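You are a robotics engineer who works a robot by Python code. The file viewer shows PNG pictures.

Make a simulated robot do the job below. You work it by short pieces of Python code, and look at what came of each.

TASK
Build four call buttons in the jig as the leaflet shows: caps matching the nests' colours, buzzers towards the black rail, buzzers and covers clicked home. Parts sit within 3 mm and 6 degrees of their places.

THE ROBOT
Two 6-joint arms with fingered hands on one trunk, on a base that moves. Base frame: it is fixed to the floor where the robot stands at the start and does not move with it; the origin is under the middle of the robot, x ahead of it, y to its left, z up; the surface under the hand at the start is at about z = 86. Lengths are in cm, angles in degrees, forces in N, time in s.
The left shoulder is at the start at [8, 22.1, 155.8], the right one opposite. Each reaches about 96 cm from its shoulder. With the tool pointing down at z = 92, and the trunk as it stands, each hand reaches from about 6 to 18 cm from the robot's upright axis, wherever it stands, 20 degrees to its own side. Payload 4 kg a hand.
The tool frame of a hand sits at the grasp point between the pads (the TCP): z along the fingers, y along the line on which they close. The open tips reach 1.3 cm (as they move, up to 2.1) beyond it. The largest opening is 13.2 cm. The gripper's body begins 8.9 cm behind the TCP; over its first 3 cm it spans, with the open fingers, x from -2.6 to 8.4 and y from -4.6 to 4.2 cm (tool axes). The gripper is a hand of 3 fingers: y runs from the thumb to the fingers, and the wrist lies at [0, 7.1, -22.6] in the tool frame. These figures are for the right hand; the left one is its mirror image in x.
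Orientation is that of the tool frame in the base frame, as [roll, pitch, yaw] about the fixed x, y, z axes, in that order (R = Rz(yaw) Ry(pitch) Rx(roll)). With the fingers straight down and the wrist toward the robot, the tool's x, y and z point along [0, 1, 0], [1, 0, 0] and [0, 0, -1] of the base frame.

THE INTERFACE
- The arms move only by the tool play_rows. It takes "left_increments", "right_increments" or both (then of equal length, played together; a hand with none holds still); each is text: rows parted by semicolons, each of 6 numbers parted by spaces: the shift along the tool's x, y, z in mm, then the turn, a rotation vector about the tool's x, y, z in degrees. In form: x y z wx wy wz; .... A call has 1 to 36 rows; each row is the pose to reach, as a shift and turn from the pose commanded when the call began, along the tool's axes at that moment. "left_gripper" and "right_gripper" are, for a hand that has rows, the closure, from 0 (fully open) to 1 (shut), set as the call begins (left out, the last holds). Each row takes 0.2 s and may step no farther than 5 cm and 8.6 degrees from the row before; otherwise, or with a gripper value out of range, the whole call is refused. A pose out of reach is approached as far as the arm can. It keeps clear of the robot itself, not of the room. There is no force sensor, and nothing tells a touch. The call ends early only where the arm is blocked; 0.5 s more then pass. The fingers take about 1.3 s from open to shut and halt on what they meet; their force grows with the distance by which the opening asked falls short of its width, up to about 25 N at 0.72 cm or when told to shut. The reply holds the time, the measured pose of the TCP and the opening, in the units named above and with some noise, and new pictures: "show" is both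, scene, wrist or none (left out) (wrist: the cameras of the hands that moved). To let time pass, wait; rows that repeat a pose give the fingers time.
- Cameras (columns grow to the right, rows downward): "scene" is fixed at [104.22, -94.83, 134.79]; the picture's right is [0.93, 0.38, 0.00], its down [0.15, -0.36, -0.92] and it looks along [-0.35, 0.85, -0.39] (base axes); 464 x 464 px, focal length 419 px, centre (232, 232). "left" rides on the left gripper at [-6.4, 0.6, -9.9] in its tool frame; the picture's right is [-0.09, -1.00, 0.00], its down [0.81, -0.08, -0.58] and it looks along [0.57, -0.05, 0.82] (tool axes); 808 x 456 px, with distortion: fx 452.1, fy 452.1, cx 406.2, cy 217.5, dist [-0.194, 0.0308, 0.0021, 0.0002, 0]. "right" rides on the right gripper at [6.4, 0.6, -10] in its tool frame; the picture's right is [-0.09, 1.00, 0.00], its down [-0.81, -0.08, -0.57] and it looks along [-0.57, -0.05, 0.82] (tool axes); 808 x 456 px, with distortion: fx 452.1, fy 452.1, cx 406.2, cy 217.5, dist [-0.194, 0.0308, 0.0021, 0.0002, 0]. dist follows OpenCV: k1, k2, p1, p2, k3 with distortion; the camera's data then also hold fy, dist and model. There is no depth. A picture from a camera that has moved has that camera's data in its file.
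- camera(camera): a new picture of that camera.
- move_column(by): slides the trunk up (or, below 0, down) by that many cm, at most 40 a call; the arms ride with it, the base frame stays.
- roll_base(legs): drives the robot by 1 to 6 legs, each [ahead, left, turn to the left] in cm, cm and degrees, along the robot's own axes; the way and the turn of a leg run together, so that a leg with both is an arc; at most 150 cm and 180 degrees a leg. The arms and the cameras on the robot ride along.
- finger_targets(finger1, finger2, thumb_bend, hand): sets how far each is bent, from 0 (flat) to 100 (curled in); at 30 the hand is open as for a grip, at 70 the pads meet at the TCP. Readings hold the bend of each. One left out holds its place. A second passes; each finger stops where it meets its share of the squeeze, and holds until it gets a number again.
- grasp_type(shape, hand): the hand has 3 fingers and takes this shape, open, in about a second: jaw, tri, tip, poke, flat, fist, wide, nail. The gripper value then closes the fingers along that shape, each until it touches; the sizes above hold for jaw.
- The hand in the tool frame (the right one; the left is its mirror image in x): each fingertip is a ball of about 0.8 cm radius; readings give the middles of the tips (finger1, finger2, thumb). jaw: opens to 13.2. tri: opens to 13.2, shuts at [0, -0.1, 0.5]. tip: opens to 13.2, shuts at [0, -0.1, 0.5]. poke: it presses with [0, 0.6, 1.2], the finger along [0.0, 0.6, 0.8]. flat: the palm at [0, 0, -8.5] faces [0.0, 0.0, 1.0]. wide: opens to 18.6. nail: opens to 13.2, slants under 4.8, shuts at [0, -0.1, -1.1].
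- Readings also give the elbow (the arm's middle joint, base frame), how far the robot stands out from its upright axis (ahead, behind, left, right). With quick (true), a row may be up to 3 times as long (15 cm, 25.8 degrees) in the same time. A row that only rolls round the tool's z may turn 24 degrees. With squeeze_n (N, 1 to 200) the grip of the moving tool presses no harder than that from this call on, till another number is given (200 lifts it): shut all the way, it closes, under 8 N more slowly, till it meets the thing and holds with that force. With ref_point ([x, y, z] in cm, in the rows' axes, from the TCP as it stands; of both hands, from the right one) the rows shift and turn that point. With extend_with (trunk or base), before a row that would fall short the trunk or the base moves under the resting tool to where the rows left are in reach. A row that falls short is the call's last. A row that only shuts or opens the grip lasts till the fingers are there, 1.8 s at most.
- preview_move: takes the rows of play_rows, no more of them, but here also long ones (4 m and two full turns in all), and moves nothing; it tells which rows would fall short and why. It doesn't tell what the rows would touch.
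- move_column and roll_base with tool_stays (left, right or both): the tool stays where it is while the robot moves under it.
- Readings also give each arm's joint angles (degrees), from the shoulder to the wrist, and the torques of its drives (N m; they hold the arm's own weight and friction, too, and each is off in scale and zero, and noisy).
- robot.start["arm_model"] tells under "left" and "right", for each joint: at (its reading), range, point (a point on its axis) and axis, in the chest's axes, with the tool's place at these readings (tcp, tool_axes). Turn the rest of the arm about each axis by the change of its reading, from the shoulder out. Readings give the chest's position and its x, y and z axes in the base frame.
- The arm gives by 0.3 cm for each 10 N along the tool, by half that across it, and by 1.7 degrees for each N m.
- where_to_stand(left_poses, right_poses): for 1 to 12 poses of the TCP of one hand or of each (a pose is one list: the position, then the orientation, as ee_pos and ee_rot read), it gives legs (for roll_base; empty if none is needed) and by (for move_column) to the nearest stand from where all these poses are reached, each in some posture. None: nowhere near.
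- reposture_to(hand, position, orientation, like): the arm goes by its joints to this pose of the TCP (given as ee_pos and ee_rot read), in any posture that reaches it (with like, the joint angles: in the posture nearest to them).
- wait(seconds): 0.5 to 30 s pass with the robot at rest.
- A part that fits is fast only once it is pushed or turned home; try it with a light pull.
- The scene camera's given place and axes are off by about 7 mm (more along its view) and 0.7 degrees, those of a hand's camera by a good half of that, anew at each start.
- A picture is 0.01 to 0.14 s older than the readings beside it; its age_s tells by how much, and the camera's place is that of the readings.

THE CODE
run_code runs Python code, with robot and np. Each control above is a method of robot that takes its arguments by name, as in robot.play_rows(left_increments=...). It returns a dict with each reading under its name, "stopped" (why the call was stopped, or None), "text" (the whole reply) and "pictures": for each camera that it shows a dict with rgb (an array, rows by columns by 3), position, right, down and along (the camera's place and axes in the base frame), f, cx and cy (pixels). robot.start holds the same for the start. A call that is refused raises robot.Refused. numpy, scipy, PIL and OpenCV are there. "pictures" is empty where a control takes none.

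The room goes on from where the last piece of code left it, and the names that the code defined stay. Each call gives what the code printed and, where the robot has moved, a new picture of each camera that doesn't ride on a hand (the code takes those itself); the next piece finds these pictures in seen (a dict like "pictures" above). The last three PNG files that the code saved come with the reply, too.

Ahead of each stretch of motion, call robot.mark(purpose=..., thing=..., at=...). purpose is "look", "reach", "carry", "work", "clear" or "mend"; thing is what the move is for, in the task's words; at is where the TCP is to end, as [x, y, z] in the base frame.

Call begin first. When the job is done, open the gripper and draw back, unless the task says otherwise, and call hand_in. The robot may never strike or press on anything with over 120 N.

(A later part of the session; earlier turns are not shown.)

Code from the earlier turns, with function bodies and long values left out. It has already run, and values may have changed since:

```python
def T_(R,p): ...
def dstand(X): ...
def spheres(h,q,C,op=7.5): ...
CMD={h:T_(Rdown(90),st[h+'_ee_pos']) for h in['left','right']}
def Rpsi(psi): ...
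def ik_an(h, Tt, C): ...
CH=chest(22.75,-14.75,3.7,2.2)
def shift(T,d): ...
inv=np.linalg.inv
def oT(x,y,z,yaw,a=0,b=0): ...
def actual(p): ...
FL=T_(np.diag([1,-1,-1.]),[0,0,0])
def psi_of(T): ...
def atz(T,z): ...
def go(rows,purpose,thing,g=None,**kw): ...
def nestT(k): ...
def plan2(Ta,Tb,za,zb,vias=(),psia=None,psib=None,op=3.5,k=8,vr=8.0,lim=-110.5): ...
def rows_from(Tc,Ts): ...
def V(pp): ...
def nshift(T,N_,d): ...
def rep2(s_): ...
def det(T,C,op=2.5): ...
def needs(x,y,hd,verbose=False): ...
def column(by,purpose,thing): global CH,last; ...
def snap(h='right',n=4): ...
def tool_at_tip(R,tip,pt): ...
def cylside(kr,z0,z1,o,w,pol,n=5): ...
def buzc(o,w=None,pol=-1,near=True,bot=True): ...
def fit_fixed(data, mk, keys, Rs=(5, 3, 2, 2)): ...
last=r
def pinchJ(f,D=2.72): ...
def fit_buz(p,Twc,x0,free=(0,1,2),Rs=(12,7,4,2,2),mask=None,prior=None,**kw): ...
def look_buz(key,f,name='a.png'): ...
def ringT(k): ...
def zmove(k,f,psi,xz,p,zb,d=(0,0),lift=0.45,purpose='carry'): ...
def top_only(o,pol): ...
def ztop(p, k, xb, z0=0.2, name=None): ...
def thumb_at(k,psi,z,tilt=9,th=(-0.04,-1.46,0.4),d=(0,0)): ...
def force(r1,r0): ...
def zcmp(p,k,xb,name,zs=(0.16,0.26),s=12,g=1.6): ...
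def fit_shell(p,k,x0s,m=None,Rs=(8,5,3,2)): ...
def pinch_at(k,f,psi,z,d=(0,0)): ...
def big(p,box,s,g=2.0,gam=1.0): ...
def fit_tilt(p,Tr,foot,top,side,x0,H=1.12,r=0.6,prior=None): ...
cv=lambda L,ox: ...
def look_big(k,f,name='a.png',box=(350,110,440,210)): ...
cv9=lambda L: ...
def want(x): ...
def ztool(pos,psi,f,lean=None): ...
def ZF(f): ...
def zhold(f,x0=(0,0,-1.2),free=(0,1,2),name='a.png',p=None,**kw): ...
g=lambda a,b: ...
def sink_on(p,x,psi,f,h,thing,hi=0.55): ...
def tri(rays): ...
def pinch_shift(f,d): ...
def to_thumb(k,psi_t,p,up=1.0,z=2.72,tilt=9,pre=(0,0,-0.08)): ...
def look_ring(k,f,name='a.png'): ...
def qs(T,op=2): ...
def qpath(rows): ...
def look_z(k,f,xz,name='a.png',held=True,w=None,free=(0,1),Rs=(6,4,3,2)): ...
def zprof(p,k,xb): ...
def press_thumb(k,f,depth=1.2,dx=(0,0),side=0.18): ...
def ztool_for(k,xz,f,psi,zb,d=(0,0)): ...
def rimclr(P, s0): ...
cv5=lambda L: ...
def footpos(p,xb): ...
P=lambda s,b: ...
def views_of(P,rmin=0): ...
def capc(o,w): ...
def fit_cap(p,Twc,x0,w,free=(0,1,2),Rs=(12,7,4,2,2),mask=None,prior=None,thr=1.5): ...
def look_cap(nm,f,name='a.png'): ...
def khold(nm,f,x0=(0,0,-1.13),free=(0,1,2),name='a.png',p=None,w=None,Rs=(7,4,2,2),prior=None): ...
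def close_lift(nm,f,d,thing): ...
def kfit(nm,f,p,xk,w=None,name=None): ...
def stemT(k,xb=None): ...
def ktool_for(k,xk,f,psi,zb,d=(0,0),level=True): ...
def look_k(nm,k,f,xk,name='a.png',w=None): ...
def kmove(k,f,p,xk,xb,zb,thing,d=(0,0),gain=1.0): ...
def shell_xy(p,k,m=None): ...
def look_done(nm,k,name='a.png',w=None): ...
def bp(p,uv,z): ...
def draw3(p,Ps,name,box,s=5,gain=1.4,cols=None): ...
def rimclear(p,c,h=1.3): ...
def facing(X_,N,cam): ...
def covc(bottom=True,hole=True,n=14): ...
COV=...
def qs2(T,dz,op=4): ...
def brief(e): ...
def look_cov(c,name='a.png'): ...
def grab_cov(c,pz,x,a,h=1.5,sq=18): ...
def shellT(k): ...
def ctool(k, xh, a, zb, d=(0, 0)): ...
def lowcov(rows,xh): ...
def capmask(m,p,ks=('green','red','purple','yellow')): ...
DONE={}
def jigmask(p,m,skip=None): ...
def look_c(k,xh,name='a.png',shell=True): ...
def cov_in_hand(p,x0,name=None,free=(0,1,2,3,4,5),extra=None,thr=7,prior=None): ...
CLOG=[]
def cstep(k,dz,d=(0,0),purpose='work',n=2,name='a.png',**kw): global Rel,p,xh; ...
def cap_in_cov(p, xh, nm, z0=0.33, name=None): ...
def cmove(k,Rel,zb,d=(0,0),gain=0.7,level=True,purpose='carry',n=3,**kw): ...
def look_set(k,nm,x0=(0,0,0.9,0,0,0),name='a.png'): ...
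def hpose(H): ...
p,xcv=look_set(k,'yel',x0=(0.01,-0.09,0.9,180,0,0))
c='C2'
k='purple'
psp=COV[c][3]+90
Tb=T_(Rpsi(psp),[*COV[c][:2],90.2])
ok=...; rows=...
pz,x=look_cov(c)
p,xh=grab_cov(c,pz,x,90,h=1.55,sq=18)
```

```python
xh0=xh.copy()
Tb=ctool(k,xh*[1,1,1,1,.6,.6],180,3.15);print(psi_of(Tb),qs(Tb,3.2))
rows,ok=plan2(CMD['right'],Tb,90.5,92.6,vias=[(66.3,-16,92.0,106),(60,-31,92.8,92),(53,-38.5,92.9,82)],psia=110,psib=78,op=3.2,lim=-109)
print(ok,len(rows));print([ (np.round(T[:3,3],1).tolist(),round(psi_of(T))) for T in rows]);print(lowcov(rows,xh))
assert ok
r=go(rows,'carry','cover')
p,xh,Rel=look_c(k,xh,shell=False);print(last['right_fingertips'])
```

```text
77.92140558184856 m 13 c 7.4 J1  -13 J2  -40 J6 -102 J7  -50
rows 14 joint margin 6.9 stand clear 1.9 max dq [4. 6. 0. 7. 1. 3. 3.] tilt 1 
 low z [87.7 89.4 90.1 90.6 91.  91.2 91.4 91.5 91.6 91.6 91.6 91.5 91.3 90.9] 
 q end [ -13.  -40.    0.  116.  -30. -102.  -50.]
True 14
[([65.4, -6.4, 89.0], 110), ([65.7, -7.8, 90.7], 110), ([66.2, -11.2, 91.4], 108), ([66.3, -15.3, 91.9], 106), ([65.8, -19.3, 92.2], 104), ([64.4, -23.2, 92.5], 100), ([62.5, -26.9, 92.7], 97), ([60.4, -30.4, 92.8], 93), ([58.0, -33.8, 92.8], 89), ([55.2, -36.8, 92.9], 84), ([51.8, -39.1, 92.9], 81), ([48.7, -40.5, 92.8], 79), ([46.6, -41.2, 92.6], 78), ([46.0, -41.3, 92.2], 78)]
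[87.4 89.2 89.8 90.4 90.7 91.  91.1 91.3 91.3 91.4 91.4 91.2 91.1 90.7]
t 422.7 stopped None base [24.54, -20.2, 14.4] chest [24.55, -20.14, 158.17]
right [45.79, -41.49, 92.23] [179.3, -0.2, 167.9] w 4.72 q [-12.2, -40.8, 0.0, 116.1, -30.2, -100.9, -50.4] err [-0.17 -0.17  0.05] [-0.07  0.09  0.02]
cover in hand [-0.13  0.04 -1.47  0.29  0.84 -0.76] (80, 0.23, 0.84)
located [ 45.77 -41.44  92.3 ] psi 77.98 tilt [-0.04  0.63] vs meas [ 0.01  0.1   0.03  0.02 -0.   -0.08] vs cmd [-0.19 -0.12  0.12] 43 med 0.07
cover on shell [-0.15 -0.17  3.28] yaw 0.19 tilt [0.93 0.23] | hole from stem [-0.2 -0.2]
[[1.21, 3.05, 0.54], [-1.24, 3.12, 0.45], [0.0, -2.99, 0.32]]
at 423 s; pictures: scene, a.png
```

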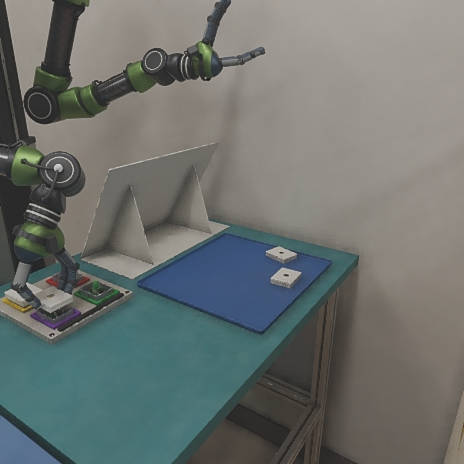

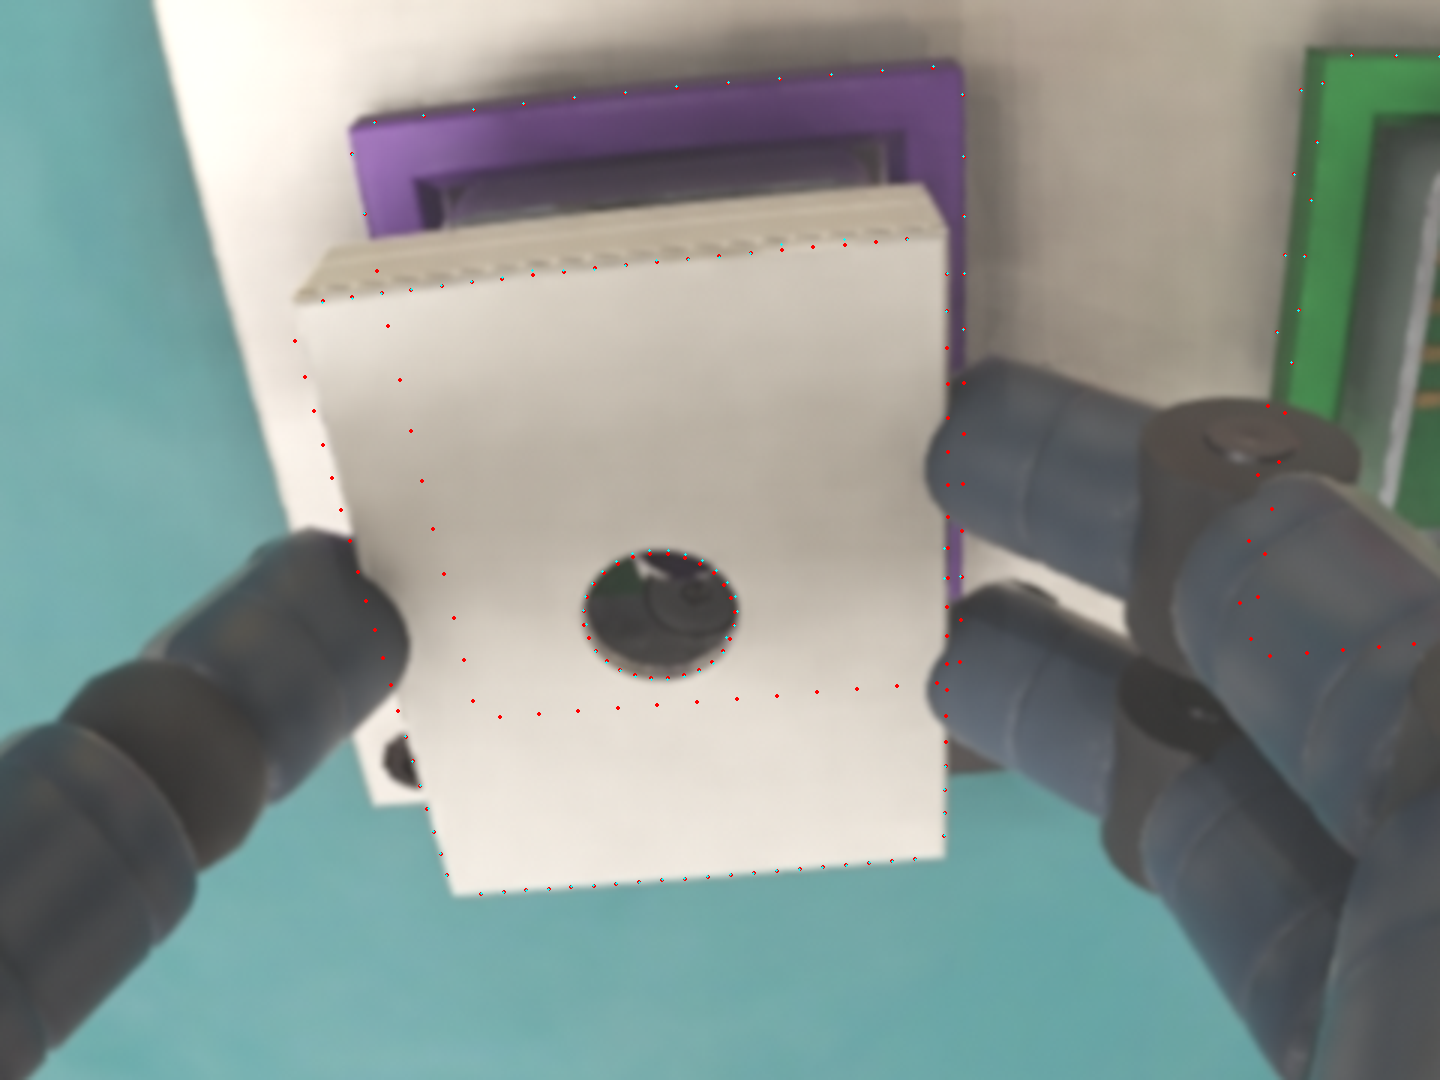

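```python
xa=0.5*(xh+xh0);Rel=inv(shellT(k))@actual(p)@FL@oT(*xa);print(Rel[:3,3],np.degrees(Rel[:2,2]))
r=cmove(k,Rel,1.8,gain=0.6)
p,xh,Rel=look_c(k,xh,shell=False);print(last['right_fingertips'])
xa=0.5*(xh+xh0);Rel=inv(shellT(k))@actual(p)@FL@oT(*xa);print(Rel[:3,3],np.degrees(Rel[:2,2]))
```

```text
[-0.16 -0.16  3.28] [0.46 0.33]
t 423.6 stopped None base [24.54, -20.2, 14.4] chest [24.55, -20.14, 158.17]
right [45.97, -41.38, 90.66] [179.1, 0.2, 167.9] w 4.72 q [-12.3, -39.8, 0.0, 113.0, -29.9, -98.7, -49.0] err [-0.1  -0.14 -0.05] [-0.07 -0.04 -0.05]
cover in hand [-0.14  0.03 -1.51  0.28  0.95  0.05] (78, 0.28, 0.83)
located [ 46.01 -41.29  90.72] psi 78.02 tilt [0.4  0.89] vs meas [-0.03  0.08  0.03  0.02 -0.   -0.04] vs cmd [-0.05 -0.05  0.01] 42 med 0.06
cover on shell [0.08 0.04 1.66] yaw 0.21 tilt [-0.26 -0.  ] | hole from stem [0.   0.01]
[[1.21, 3.05, 0.54], [-1.24, 3.12, 0.45], [0.0, -2.99, 0.32]]
[0.07 0.05 1.67] [-0.33  0.05]
at 424 s; pictures: scene, a.png
```

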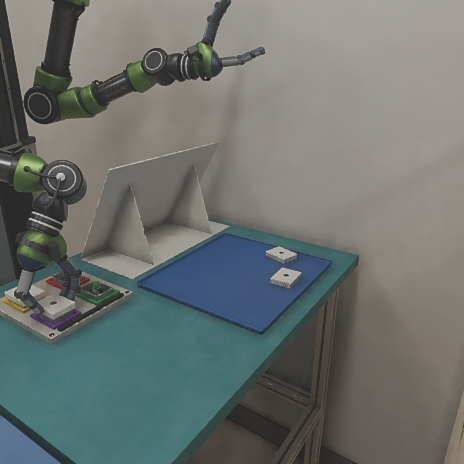

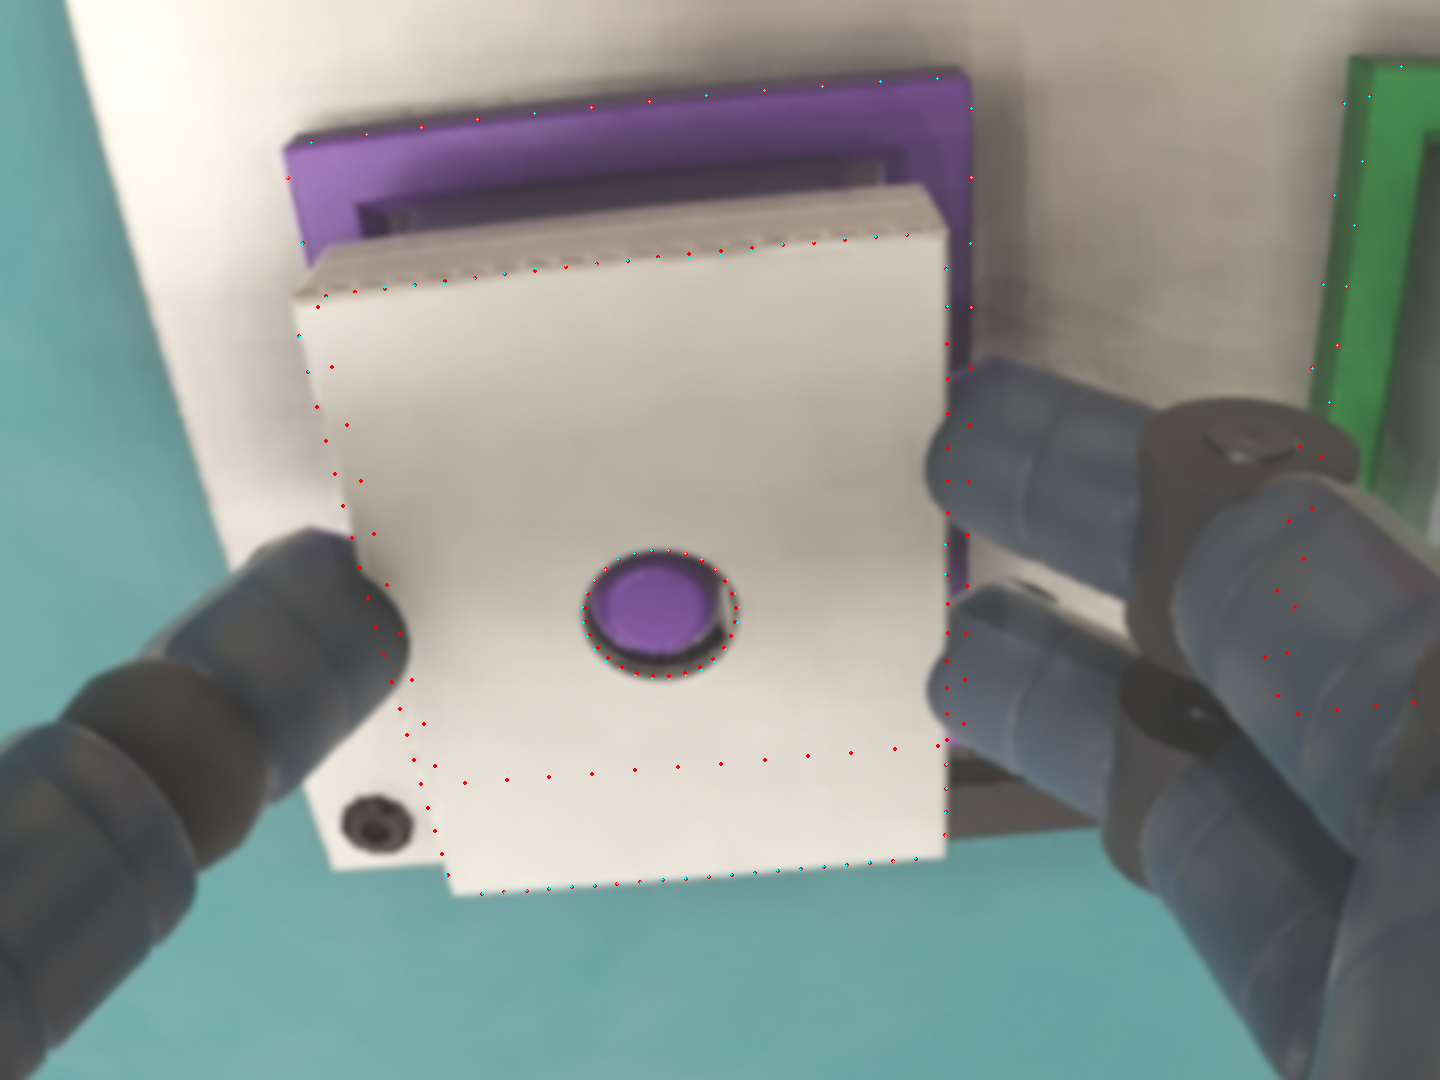

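```python
rfree=last
r=cmove(k,Rel,1.05,gain=0.5,level=False)
p,xh,Rel=look_c(k,xh,shell=False);print(last['right_fingertips']);force(last,rfree);cap_in_cov(p,xh,'pur')
```

```text
t 424.7 stopped None base [24.54, -20.2, 14.4] chest [24.55, -20.13, 158.17]
right [46.13, -41.19, 90.01] [179.2, 0.2, 167.9] w 4.72 q [-12.5, -39.2, 0.0, 111.6, -29.8, -98.1, -48.4] err [ 0.1   0.07 -0.08] [ 0.03 -0.04 -0.05]
cover in hand [-0.16  0.03 -1.53  0.34  0.76  0.2 ] (78, 0.16, 0.94)
located [ 46.09 -41.2   90.08] psi 78.00 tilt [0.36 0.83] vs meas [-0.    0.09 -0.    0.01 -0.   -0.05] vs cmd [ 0.06  0.05 -0.01] 42 med 0.07
cover on shell [0.15 0.14 1.  ] yaw 0.25 tilt [-0.38 -0.12] | hole from stem [0.07 0.1 ]
[[1.21, 3.05, 0.54], [-1.21, 3.21, 0.49], [0.0, -2.99, 0.32]]
dtau [ 0.84 -0.23 -0.12 -0.21 -0.18  0.01  0.06] F [-0.5  1.7  0.5] Jz [-0.    0.07  0.27 -0.05 -0.04  0.  ]
cap in cover [-0.02  0.06  0.2 ] (28, 0.17, 0.96)
at 425 s; pictures: scene, a.png
```

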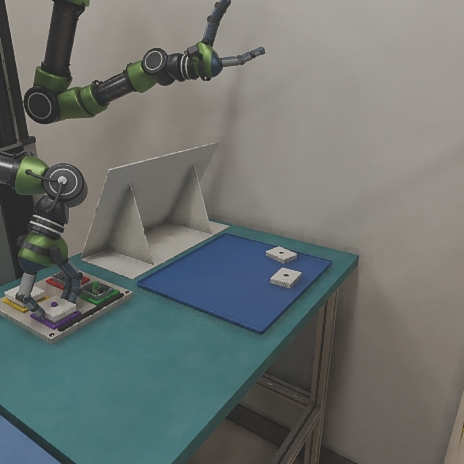

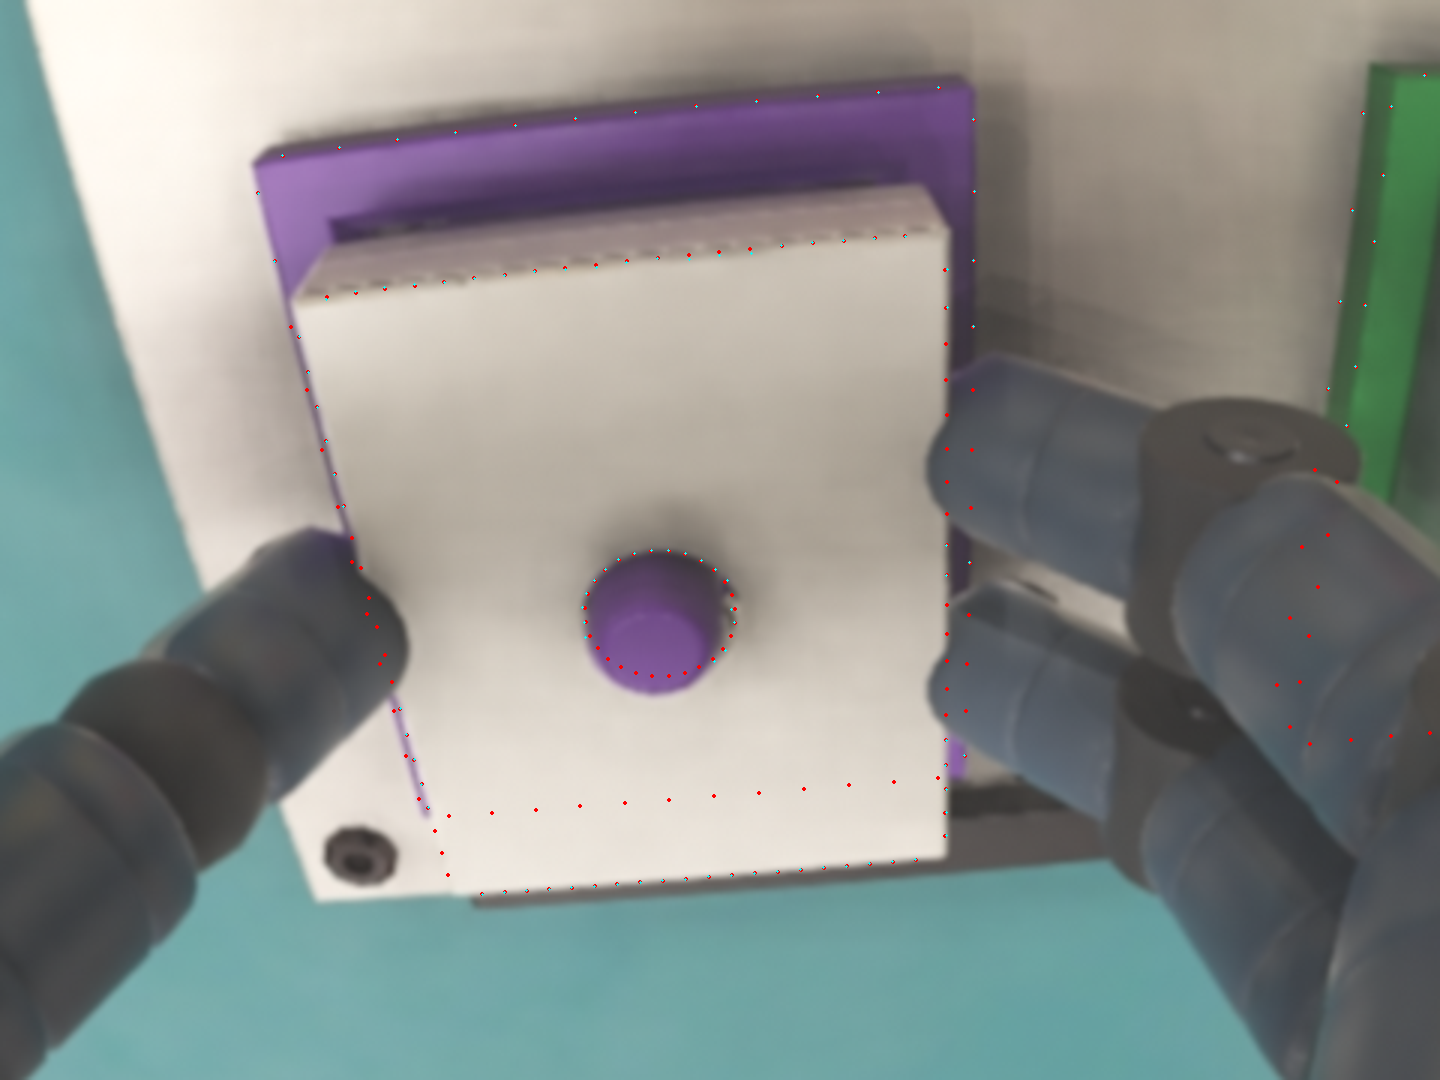

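```python
def cpress(k,nm,dz,d=(0,0),**kw):
    global p,xh,Rel
    T0=CMD['right'].copy();S=shellT(k)
    go([nshift(T0,S,[d[0]*a,d[1]*a,-dz*b]) for a,b in((.8,.1),(1,.35),(1,.7),(1,1))],'work','cover',**kw)
    p,xh,Rel=look_c(k,xh+[0,0,0.12,0,0,0],shell=False);print(last['right_fingertips']);F=force(last,rfree);xc=cap_in_cov(p,xh,nm)
    CLOG.append((k,CMD['right'][2,3],actual(p)[2,3],Rel[2,3],xh[2],F[2],p['id']));print('cmd z %.2f tool z %.2f cover z %.2f in hand %.2f Fz %.1f'%CLOG[-1][1:6])
rfree=last
cpress(k,'pur',0.9,(-0.09,-0.07),squeeze_n=22)
```

```text
t 425.7 stopped None base [24.54, -20.2, 14.4] chest [24.51, -20.08, 158.2]
right [45.99, -41.29, 89.68] [179.2, 0.3, 167.9] w 4.71 q [-12.4, -39.0, 0.0, 111.0, -29.8, -97.7, -48.1] err [0.06 0.02 0.49] [ 0.03 -0.14 -0.05]
cover in hand [-0.15  0.06 -1.38  0.3   0.78 -0.  ] (77, 0.14, 0.92)
located [ 46.05 -41.19  89.8 ] psi 77.97 tilt [0.52 0.77] vs meas [ 0.03  0.17 -0.02 -0.01 -0.   -0.  ] vs cmd [0.12 0.12 0.62] 39 med 0.06
cover on shell [0.11 0.11 0.88] yaw 0.18 tilt [-0.35 -0.08] | hole from stem [0.04 0.07]
[[1.21, 3.05, 0.54], [-1.22, 3.09, 0.51], [0.0, -2.99, 0.32]]
dtau [-1.76 -0.54 -0.2  -4.25  1.39  0.62 -0.1 ] F [ 1.2 -4.1 16.1] Jz [-0.    0.07  0.27 -0.05 -0.04  0.  ]
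cap in cover [-0.03  0.02  0.34] (29, 0.14, 0.93)
cmd z 89.19 tool z 89.80 cover z 0.88 in hand -1.38 Fz 16.1
at 426 s; pictures: scene, a.png
```

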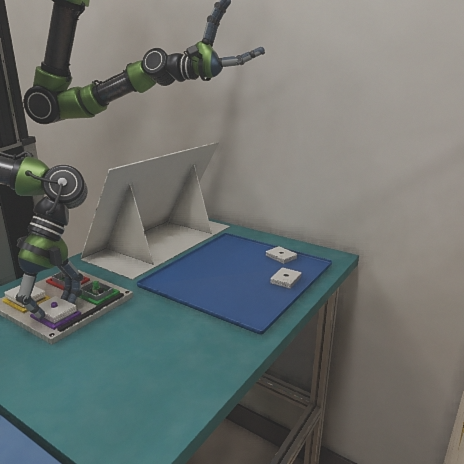

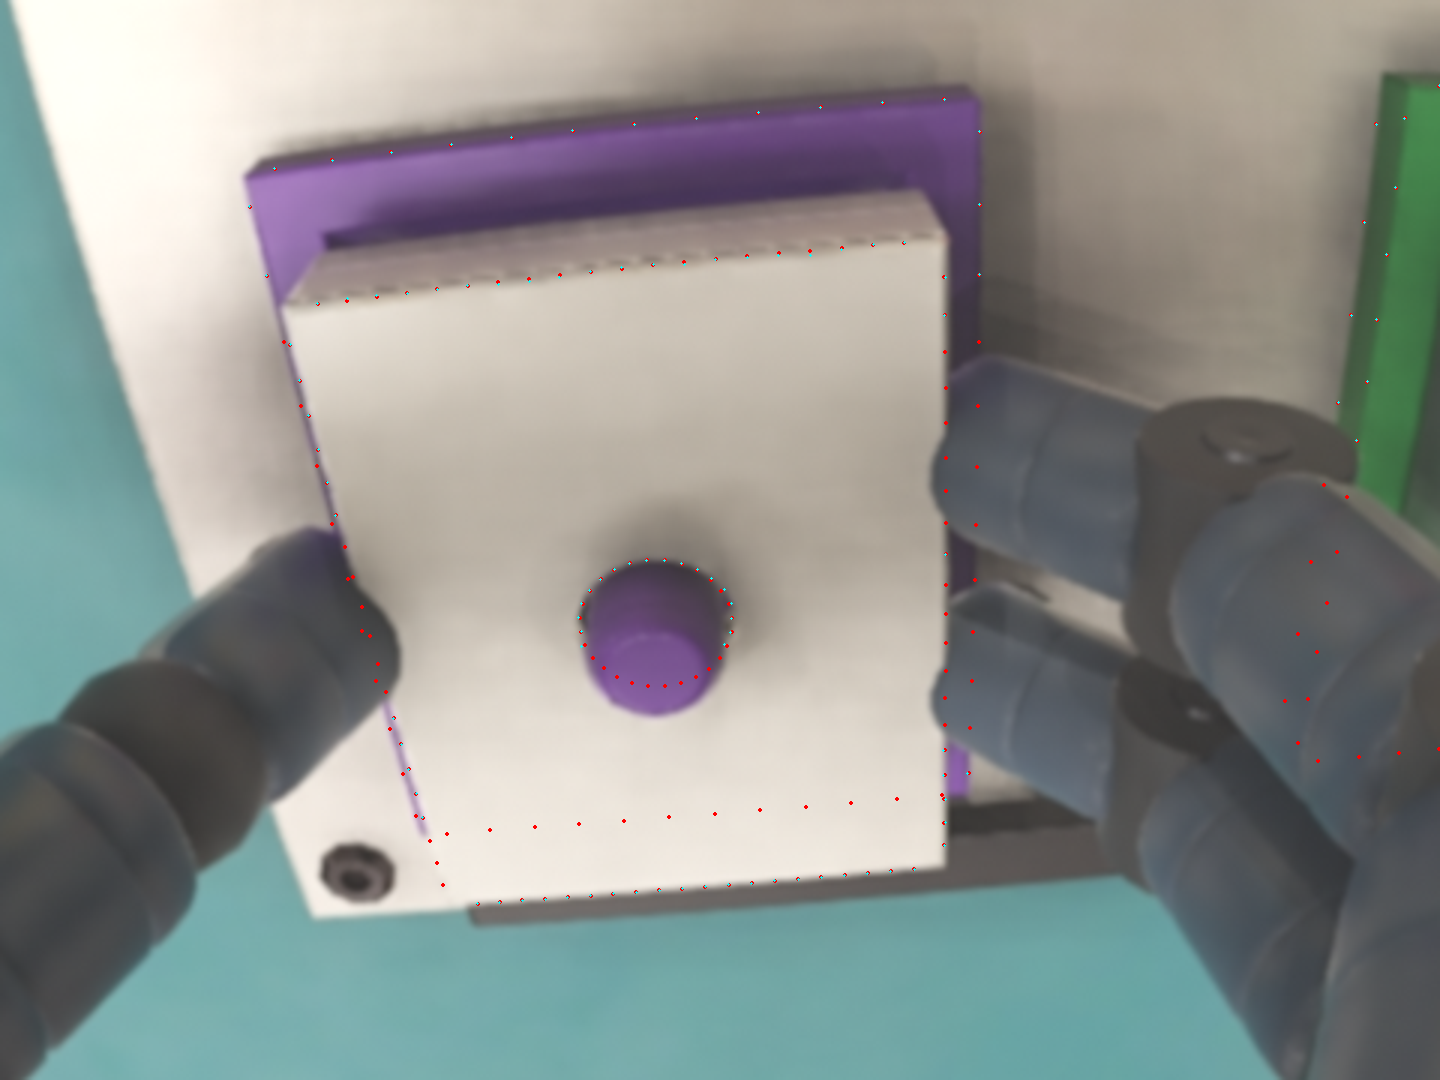

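```python
def cpull(k,nm,dz,**kw):
    global p,xh,Rel
    T0=CMD['right'].copy()
    go([shift(T0,[0,0,dz*b]) for b in(.4,.8,1)],'work','cover',**kw)
    p,xh,Rel=look_c(k,xh-[0,0,0.12,0,0,0],shell=False);print(last['right_fingertips']);F=force(last,rfree);xc=cap_in_cov(p,xh,nm)
    CLOG.append((k,CMD['right'][2,3],actual(p)[2,3],Rel[2,3],xh[2],F[2],p['id']));print('cmd z %.2f tool z %.2f cover z %.2f in hand %.2f Fz %.1f'%CLOG[-1][1:6])
cpull(k,'pur',1.1,squeeze_n=10)
```

```text
t 426.6 stopped None base [24.54, -20.2, 14.4] chest [24.52, -20.18, 157.96]
right [45.92, -41.43, 90.32] [179.1, 0.2, 167.9] w 4.69 q [-12.3, -39.7, 0.0, 112.3, -29.8, -98.2, -48.6] err [-0.01 -0.12  0.03] [-0.07 -0.04 -0.05]
cover in hand [-0.14  0.06 -1.55  0.27  0.07  0.21] (73, 0.2, 0.89)
located [ 45.97 -41.3   90.33] psi 78.02 tilt [0.4  0.92] vs meas [-0.02  0.15 -0.03  0.   -0.   -0.03] vs cmd [0.04 0.01 0.04] 43 med 0.06
cover on shell [ 0.04 -0.01  1.23] yaw 0.19 tilt [-0.4  -0.91] | hole from stem [-0.04 -0.06]
[[1.21, 3.05, 0.54], [-1.22, 3.09, 0.51], [0.01, -3.27, 0.45]]
dtau [-1.18 -1.56 -0.16  0.92  0.05 -0.23 -0.03] F [ 3.3 -1.3 -6.1] Jz [-0.    0.07  0.28 -0.05 -0.04  0.  ]
cap in cover [-0.04  0.02  0.33] (28, 0.21, 0.89)
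cmd z 90.29 tool z 90.33 cover z 1.23 in hand -1.55 Fz -6.1
at 427 s; pictures: scene, a.png
```

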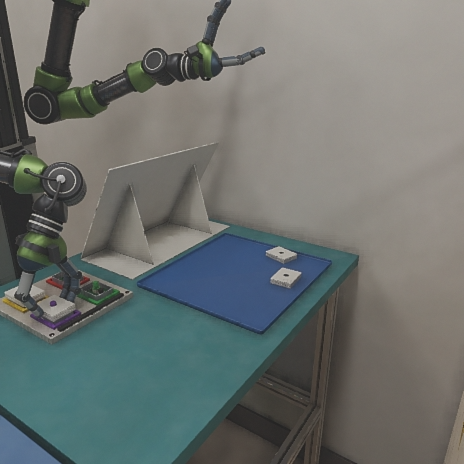

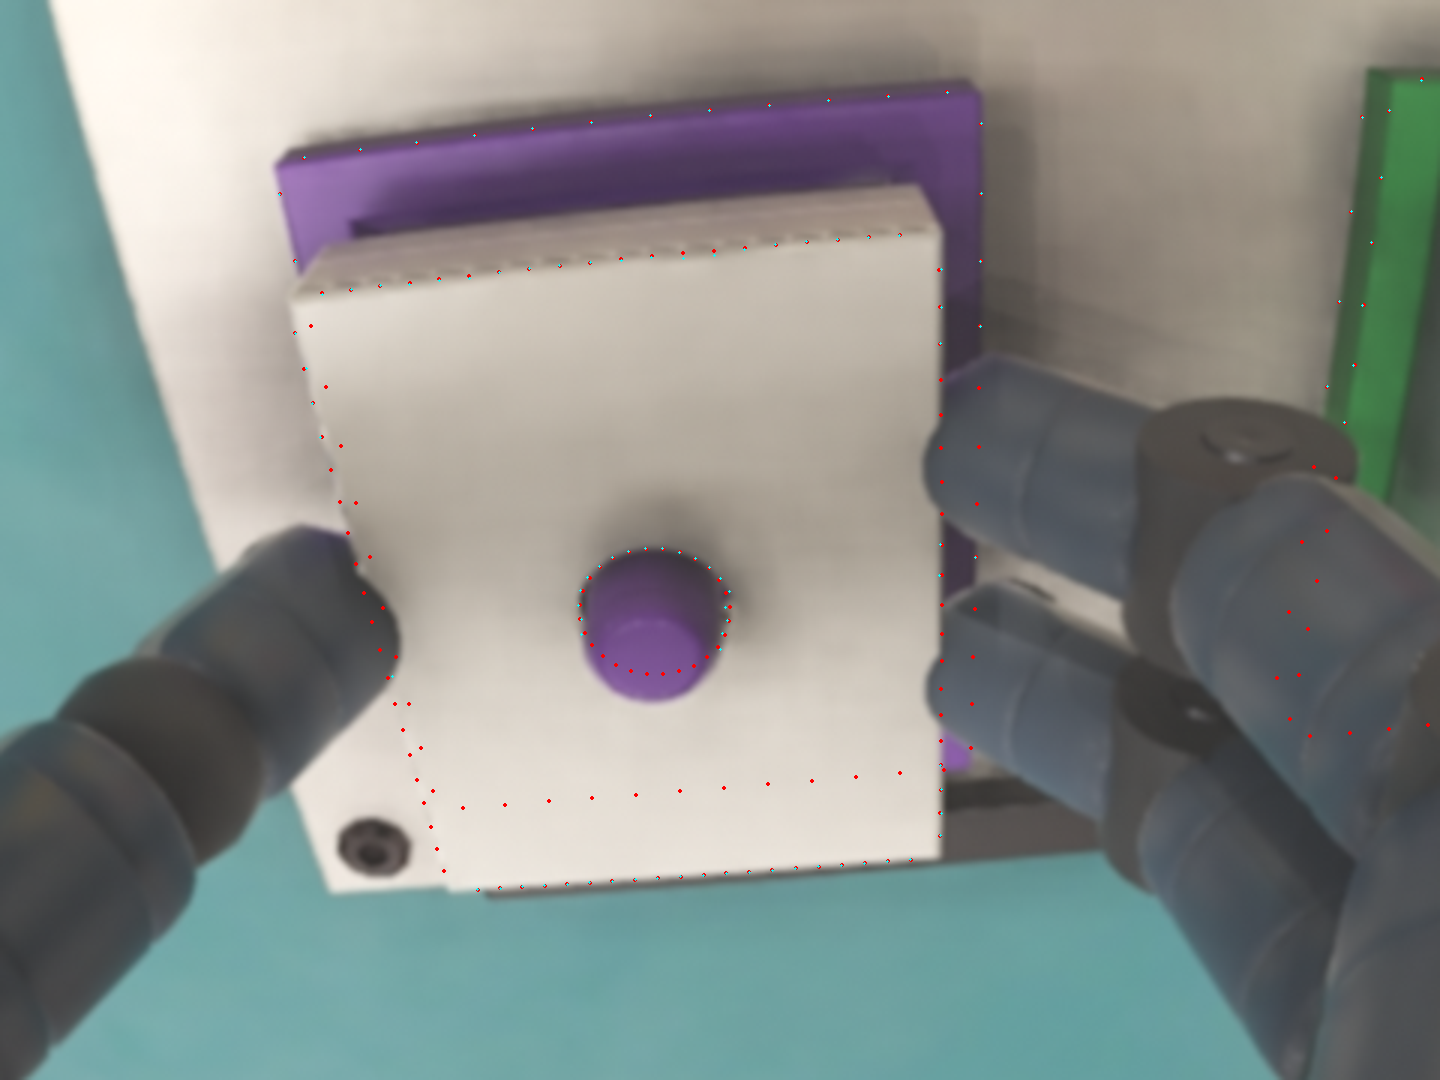

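```python
r=cmove(k,Rel,0.8,d=(0.02,0.05),gain=0.4,n=2,purpose='work',squeeze_n=8)
p,xh,Rel=look_c(k,xh,shell=False);print(last['right_fingertips']);F=force(last,rfree);cap_in_cov(p,xh,'pur')
if Rel[2,3]<0.97 and abs(Rel[:2,2]).max()<0.025:
    T0=CMD['right'].copy();x0=hpose(inv(nestT(k))@shellT(k)@Rel);x0[4:]=0;x0[2]=0.9
    r=go([T0,T0,T0,shift(T0,[0,0,0.5]),shift(T0,[0,0,1.5]),shift(T0,[0,0,2.6])],'clear','cover',g=0.525,squeeze_n=12)
    p,xcv=look_set(k,'pur',x0=x0,name='b.png');DONE[k]=nestT(k)@oT(*xcv)
```

```text
t 427.4 stopped None base [24.54, -20.2, 14.4] chest [24.55, -20.17, 157.97]
right [45.87, -41.41, 90.04] [179.7, 0.1, 167.9] w 4.69 q [-13.3, -39.1, 0.0, 111.4, -29.8, -98.9, -47.8] err [-0.06 -0.13  0.18] [ 0.16 -0.1  -0.13]
cover in hand [-0.14  0.06 -1.56  0.25  0.22  0.1 ] (76, 0.17, 0.91)
located [ 45.99 -41.27  90.04] psi 78.01 tilt [0.16 0.22] vs meas [-0.08  0.19  0.05  0.01 -0.01 -0.05] vs cmd [0.06 0.   0.18] 40 med 0.08
cover on shell [0.06 0.01 0.93] yaw 0.17 tilt [-0.2  -0.03] | hole from stem [-0.02 -0.03]
[[1.22, 3.25, 0.54], [-1.19, 3.13, 0.51], [0.01, -3.27, 0.45]]
dtau [ 0.12 -1.62  0.33  0.18  0.   -0.13 -0.13] F [ 2.3  0.6 -3.2] Jz [-0.    0.07  0.27 -0.05 -0.05  0.  ]
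cap in cover [-0.04  0.02  0.34] (29, 0.18, 0.9)
t 429.9 stopped None base [24.54, -20.2, 14.4] chest [24.5, -20.19, 157.97]
right [45.83, -40.93, 92.7] [179.7, 0.1, 167.9] w 6.19 q [-14.6, -40.5, 0.0, 116.7, -29.7, -103.0, -48.7] err [-0.1   0.35  0.24] [ 0.16 -0.1  -0.13]
located [ 45.97 -41.02  92.72] psi 78.03 tilt [0.16 0.22] vs meas [-0.08 -0.02  0.05  0.03 -0.01 -0.07] vs cmd [0.03 0.25 0.26] 50 med 0.09
cover in nest [   0.06   -0.05    0.89 -179.85] (98, 0.28, 0.96) free [   0.08   -0.05    0.86 -179.79   -0.16    0.57] (98, 0.13, 0.95)
cap in cover [-0.02  0.03  0.31] (26, 0.13, 0.92)
at 430 s; pictures: scene, a.png, b.png
```

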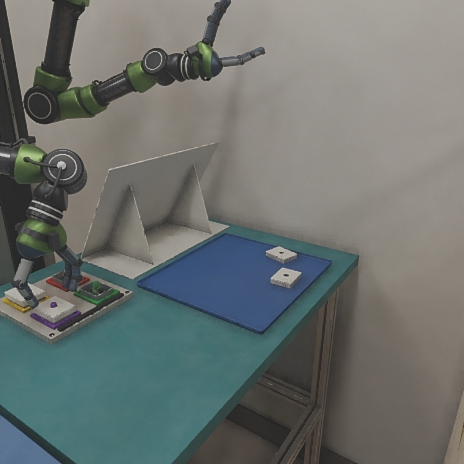

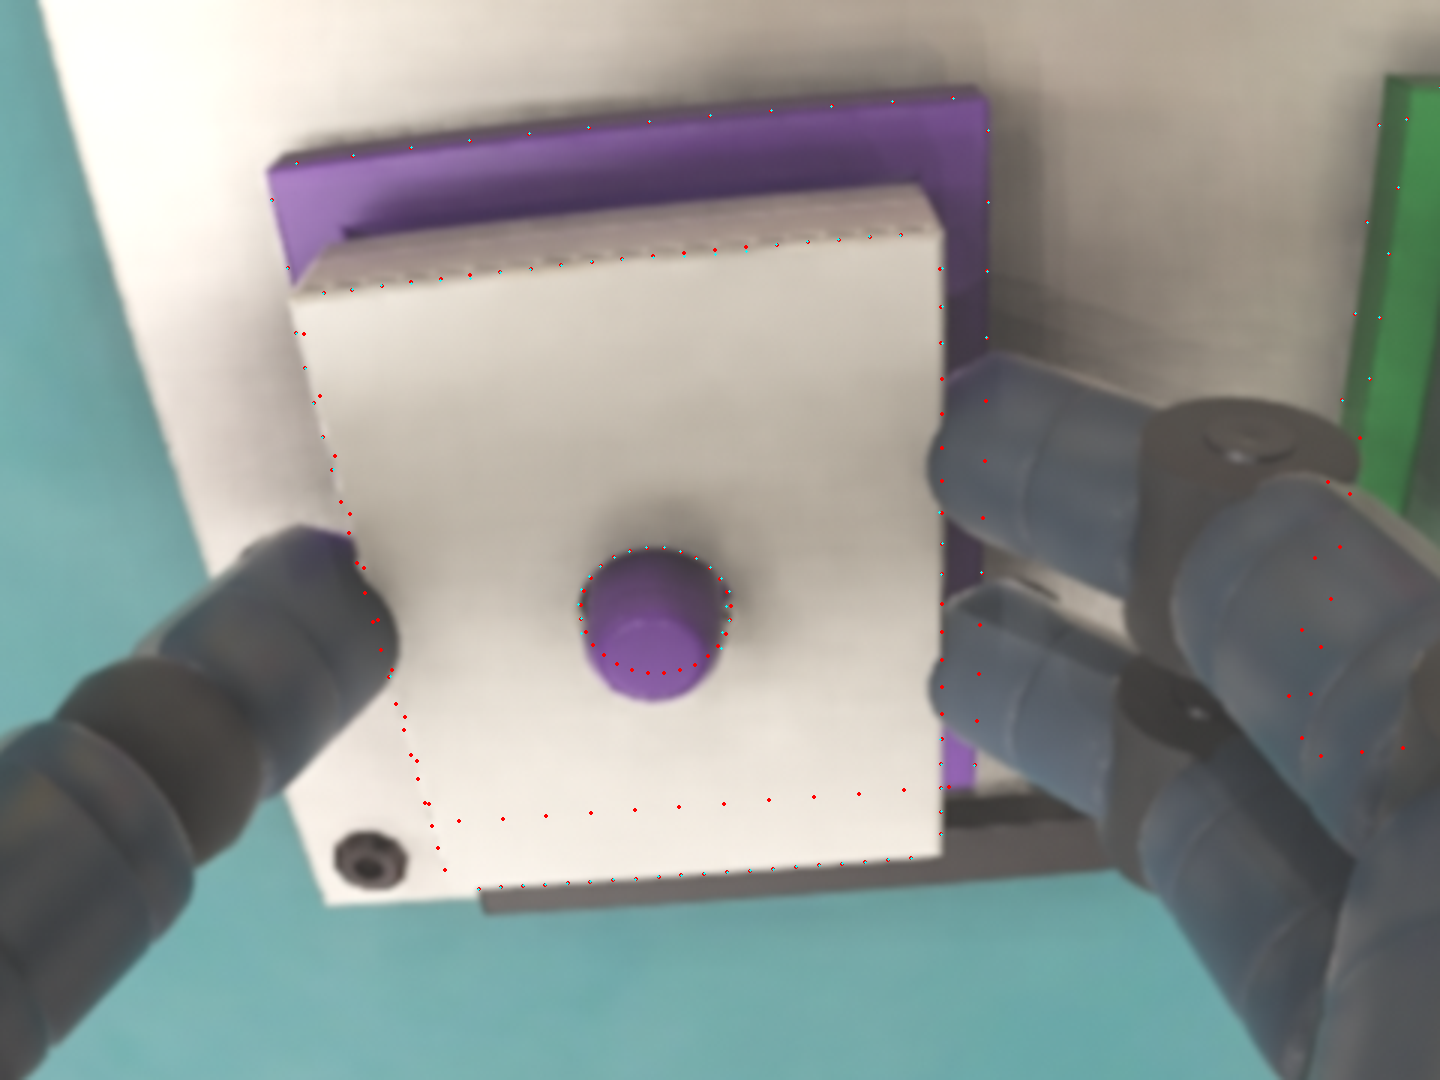

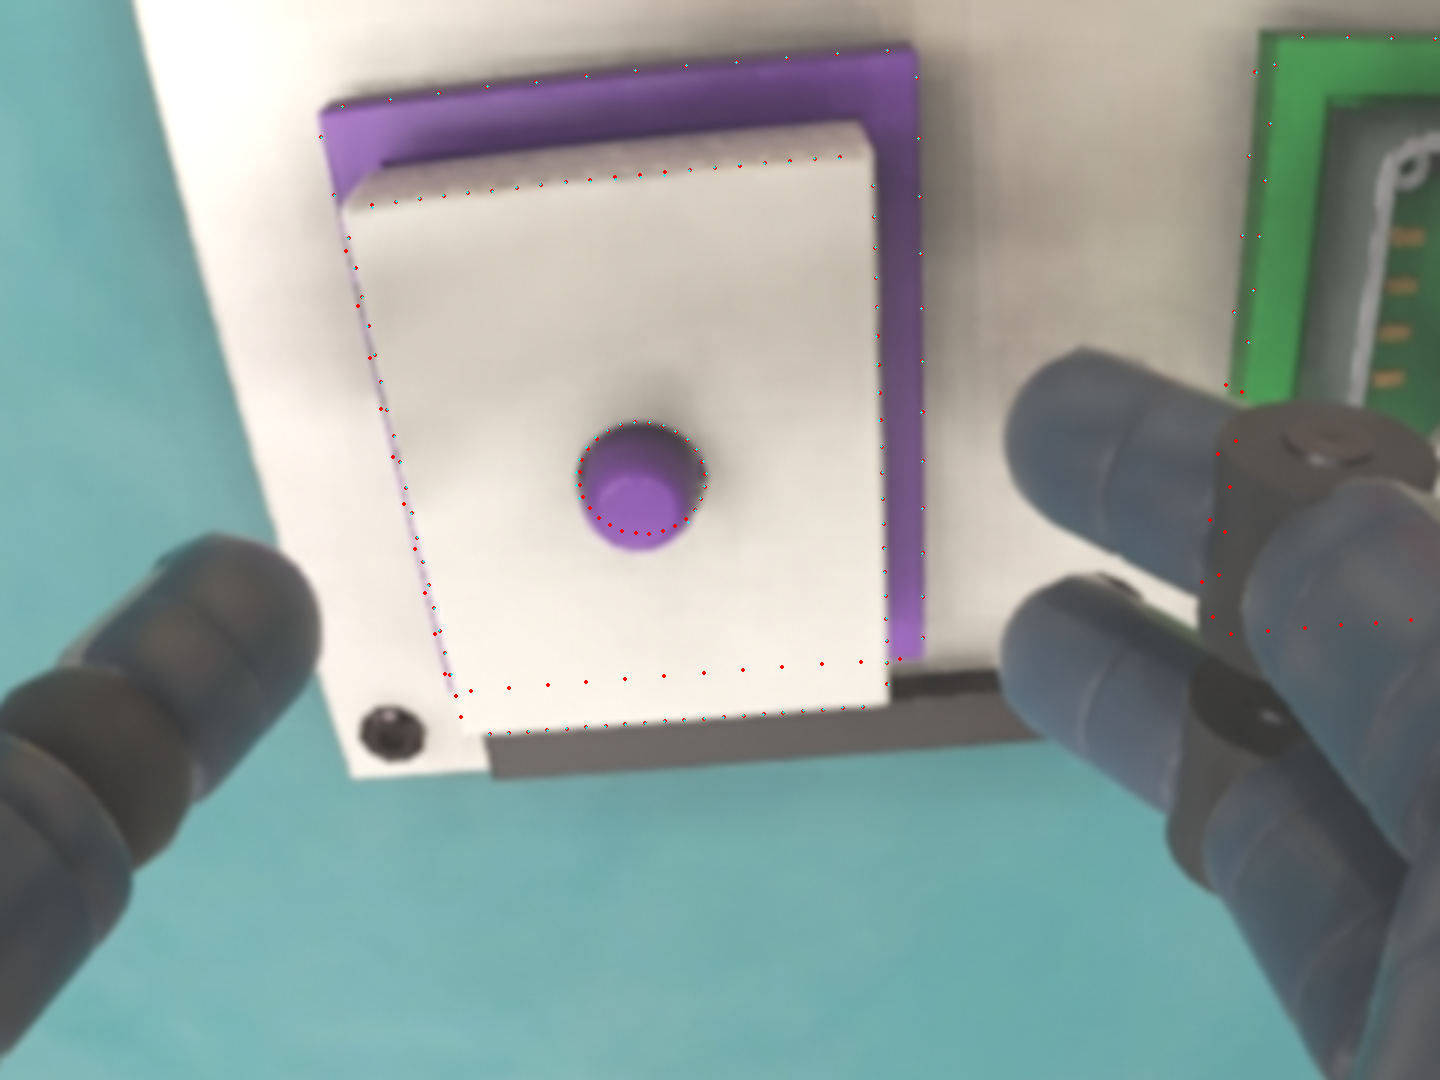

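```python
c='C4';k='red';psp=COV[c][3]+90
Tb=T_(Rpsi(psp),[*COV[c][:2],90.2]);print(qs(Tb,4),qs(atz(Tb,88),4))
rows,ok=plan2(CMD['right'],Tb,92.6,91.4,vias=[(60,-32,92.7,112),(74,-19,92.3,148)],psia=78,psib=psp,op=4.0,lim=-109)
print(ok,len(rows));print([ (np.round(T[:3,3],1).tolist(),round(psi_of(T))) for T in rows])
print([qs(T,4) for T in rows])
print(robot.preview_move(right_increments=rows_from(CMD['right'],rows))['text'][:300])
xg=np.array([-0.1,0.03,-1.5,0,0.5,0])
Tn=ctool(k,xg,0,3.15);print(psi_of(Tn),qs(Tn,3.2),qs(atz(Tn,89.5),3.2))
rows2,ok2=plan2(atz(Tb,88),Tn,90.5,92.6,vias=[(72,-18,92.6,192),(56,-29,92.9,215),(46,-30,92.9,232)],psia=171,psib=258,op=3.2,lim=-109)
print([qs(T,3.2) for T in rows2])
```

```text
m 14 c 9.7 J1  -25 J2   27 J6  -51 J7 -112 m 11 c11.1 J1  -25 J2   30 J6  -46 J7 -107
rows 16 joint margin 12.3 stand clear 4.6 max dq [2. 6. 0. 9. 2. 6. 6.] tilt 0 
 low z [91.3 91.4 91.4 91.4 91.4 91.4 91.4 91.3 91.2 91.1 90.9 90.7 90.5 90.3 89.7 88.9] 
 q end [ -25.   27.    0.   45.  -39.  -51. -112.]
True 16
[([46.7, -40.9, 92.6], 80), ([48.8, -39.7, 92.6], 85), ([51.7, -37.8, 92.7], 92), ([54.9, -35.7, 92.7], 99), ([58.0, -33.5, 92.7], 107), ([61.1, -31.1, 92.7], 115), ([64.0, -28.6, 92.7], 122), ([66.9, -25.9, 92.6], 130), ([69.8, -23.1, 92.5], 138), ([72.7, -20.3, 92.4], 145), ([75.5, -17.5, 92.2], 152), ([78.4, -14.6, 92.0], 158), ([81.1, -11.7, 91.8], 164), ([83.2, -9.4, 91.6], 168), ([84.6, -7.8, 91.0], 171), ([84.7, -7.7, 90.2], 171)]
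['m 12 c 7.0 J1  -14 J2  -39 J6 -103 J7  -51', 'm 12 c 5.9 J1  -16 J2  -36 J6 -103 J7  -54', 'm 13 c 4.9 J1  -18 J2  -32 J6 -102 J7  -60', 'm 15 c 4.6 J1  -20 J2  -28 J6 -100 J7  -66', 'm 18 c 5.2 J1  -21 J2  -23 J6  -97 J7  -73', 'm 21 c 6.5 J1  -22 J2  -19 J6  -94 J7  -79', 'm 25 c 7.6 J1  -23 J2  -14 J6  -90 J7  -84', 'm 29 c 7.6 J1  -23 J2  -10 J6  -86 J7  -90', 'm 30 c 7.0 J1  -24 J2   -5 J6  -82 J7  -95', 'm 28 c 6.3 J1  -24 J2   -0 J6  -77 J7 -100', 'm 26 c 6.0 J1  -25 J2    5 J6  -72 J7 -105', 'm 24 c 6.4 J1  -25 J2   10 J6  -67 J7 -109', 'm 21 c 7.4 J1  -25 J2   16 J6  -62 J7 -112', 'm 18 c 8.0 J1  -25 J2   22 J6  -57 J7 -114', 'm 15 c 9.3 J1  -25 J2   26 J6  -52 J7 -114', 'm 14 c 9.7 J1  -25 J2   27 J6  -51 J7 -112']
every row is in reach
right fingertips at the last pose, as now bent (base frame): [[80.7, -8.3, 89.7], [81.1, -5.9, 89.7], [88.7, -8.4, 89.8]]
-102.1008522315845 m 16 c 4.4 J1  -82 J2  -50 J6  -32 J7 -146 m 18 c 4.4 J1  -82 J2  -48 J6  -29 J7 -144
rows 17 joint margin -5.9 stand clear 4.3 max dq [ 17.   8.   0.  13.  11.   4. 350.] tilt 0 
 low z [87.6 89.4 90.  90.7 91.1 91.3 91.4 91.5 91.6 91.6 91.6 91.6 91.6 91.6 91.5 91.3 90.9] 
 q end [ -82.  -50.    0.  118.  -22.  -32. -146.]
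['m 13 c10.4 J1  -25 J2   29 J6  -48 J7 -109', 'm 17 c 8.3 J1  -25 J2   23 J6  -52 J7 -117', 'm 21 c 7.4 J1  -24 J2   15 J6  -54 J7 -125', 'm 25 c 6.3 J1  -24 J2    7 J6  -54 J7 -134', 'm 28 c 6.7 J1  -23 J2    0 J6  -53 J7 -142', 'm 22 c 7.8 J1  -22 J2   -7 J6  -52 J7 -150', 'm 15 c 8.5 J1  -20 J2  -13 J6  -50 J7 -157', 'm  7 c 7.3 J1  -18 J2  -20 J6  -47 J7 -165', 'm -3 c 6.1 J1  -16 J2  -26 J6  -44 J7 -175', 'm -3 c 6.0 J1  -14 J2  -32 J6  -42 J7  175', 'm  4 c 6.4 J1  -15 J2  -38 J6  -39 J7  168', 'm  7 c 5.2 J1  -20 J2  -43 J6  -36 J7  165', 'm  3 c 4.7 J1  -31 J2  -48 J6  -32 J7  169', 'm -6 c 4.3 J1  -46 J2  -50 J6  -30 J7 -178', 'm 11 c 4.4 J1  -63 J2  -51 J6  -30 J7 -161', 'm 15 c 4.4 J1  -78 J2  -51 J6  -32 J7 -149', 'm 16 c 4.4 J1  -82 J2  -50 J6  -32 J7 -146']
at 430 s; pictures: scene
```

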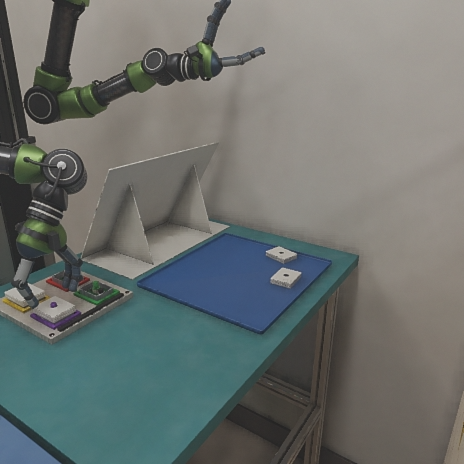

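```python
VR=[(72,-18,92.6,180),(56,-29,92.9,191),(46,-30.3,92.9,208),(41,-29.7,92.8,232)]
rows2,ok2=plan2(atz(Tb,88),Tn,90.5,92.6,vias=VR,psia=171,psib=258,op=3.2,lim=-109)
print([qs(T,3.2) for T in rows2])
assert ok2 and ok
r=go(rows,'reach','cover')
pz,x=look_cov(c);print(last['right_fingertips'])
```

```text
rows 20 joint margin 12.7 stand clear 3.2 max dq [15.  8.  0. 13.  8.  6. 15.] tilt 1 
 low z [87.6 89.4 90.  90.7 91.1 91.3 91.4 91.5 91.6 91.6 91.6 91.6 91.6 91.6 91.6 91.5 91.5 91.4 91.3 90.9] 
 q end [ -82.  -50.    0.  118.  -22.  -32. -146.]
['m 13 c10.4 J1  -25 J2   29 J6  -48 J7 -109', 'm 17 c 8.4 J1  -25 J2   23 J6  -53 J7 -116', 'm 21 c 7.3 J1  -25 J2   16 J6  -56 J7 -121', 'm 25 c 6.1 J1  -25 J2    8 J6  -57 J7 -126', 'm 28 c 6.3 J1  -24 J2    1 J6  -58 J7 -130', 'm 30 c 7.1 J1  -24 J2   -6 J6  -57 J7 -133', 'm 32 c 7.5 J1  -24 J2  -12 J6  -56 J7 -136', 'm 34 c 6.0 J1  -23 J2  -19 J6  -54 J7 -138', 'm 32 c 3.9 J1  -22 J2  -25 J6  -51 J7 -140', 'm 31 c 3.2 J1  -23 J2  -32 J6  -48 J7 -141', 'm 29 c 4.2 J1  -29 J2  -37 J6  -46 J7 -137', 'm 23 c 5.3 J1  -39 J2  -43 J6  -44 J7 -130', 'm 19 c 5.0 J1  -54 J2  -47 J6  -46 J7 -120', 'm 18 c 5.2 J1  -68 J2  -48 J6  -49 J7 -113', 'm 17 c 5.0 J1  -78 J2  -49 J6  -49 J7 -110', 'm 16 c 4.8 J1  -85 J2  -50 J6  -48 J7 -111', 'm 16 c 4.6 J1  -88 J2  -50 J6  -45 J7 -115', 'm 16 c 4.5 J1  -88 J2  -50 J6  -40 J7 -123', 'm 15 c 4.4 J1  -84 J2  -51 J6  -34 J7 -138', 'm 16 c 4.4 J1  -82 J2  -50 J6  -32 J7 -146']
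t 433.9 stopped None base [24.54, -20.2, 14.4] chest [24.82, -20.01, 158.0]
right [84.84, -7.66, 90.21] [179.7, 0.0, -99.1] w 6.19 q [-24.8, 26.1, 0.0, 47.7, -37.7, -51.4, -113.4] err [0.11 0.08 0.01] [-0.3   0.   -0.05]
C4 [84.62 -7.69 86.52 80.88] (80, 0.11, 0.94) z free [84.63 -7.68 86.51 80.89] (80, 0.11, 0.94)
 tool in cover [-0.08 -0.2   3.72] psi 90.02 tilt [-0.01  0.32]
[[1.22, 3.93, 0.52], [-1.18, 3.98, 0.47], [-0.04, -3.98, 0.39]]
at 434 s; pictures: scene, a.png
```

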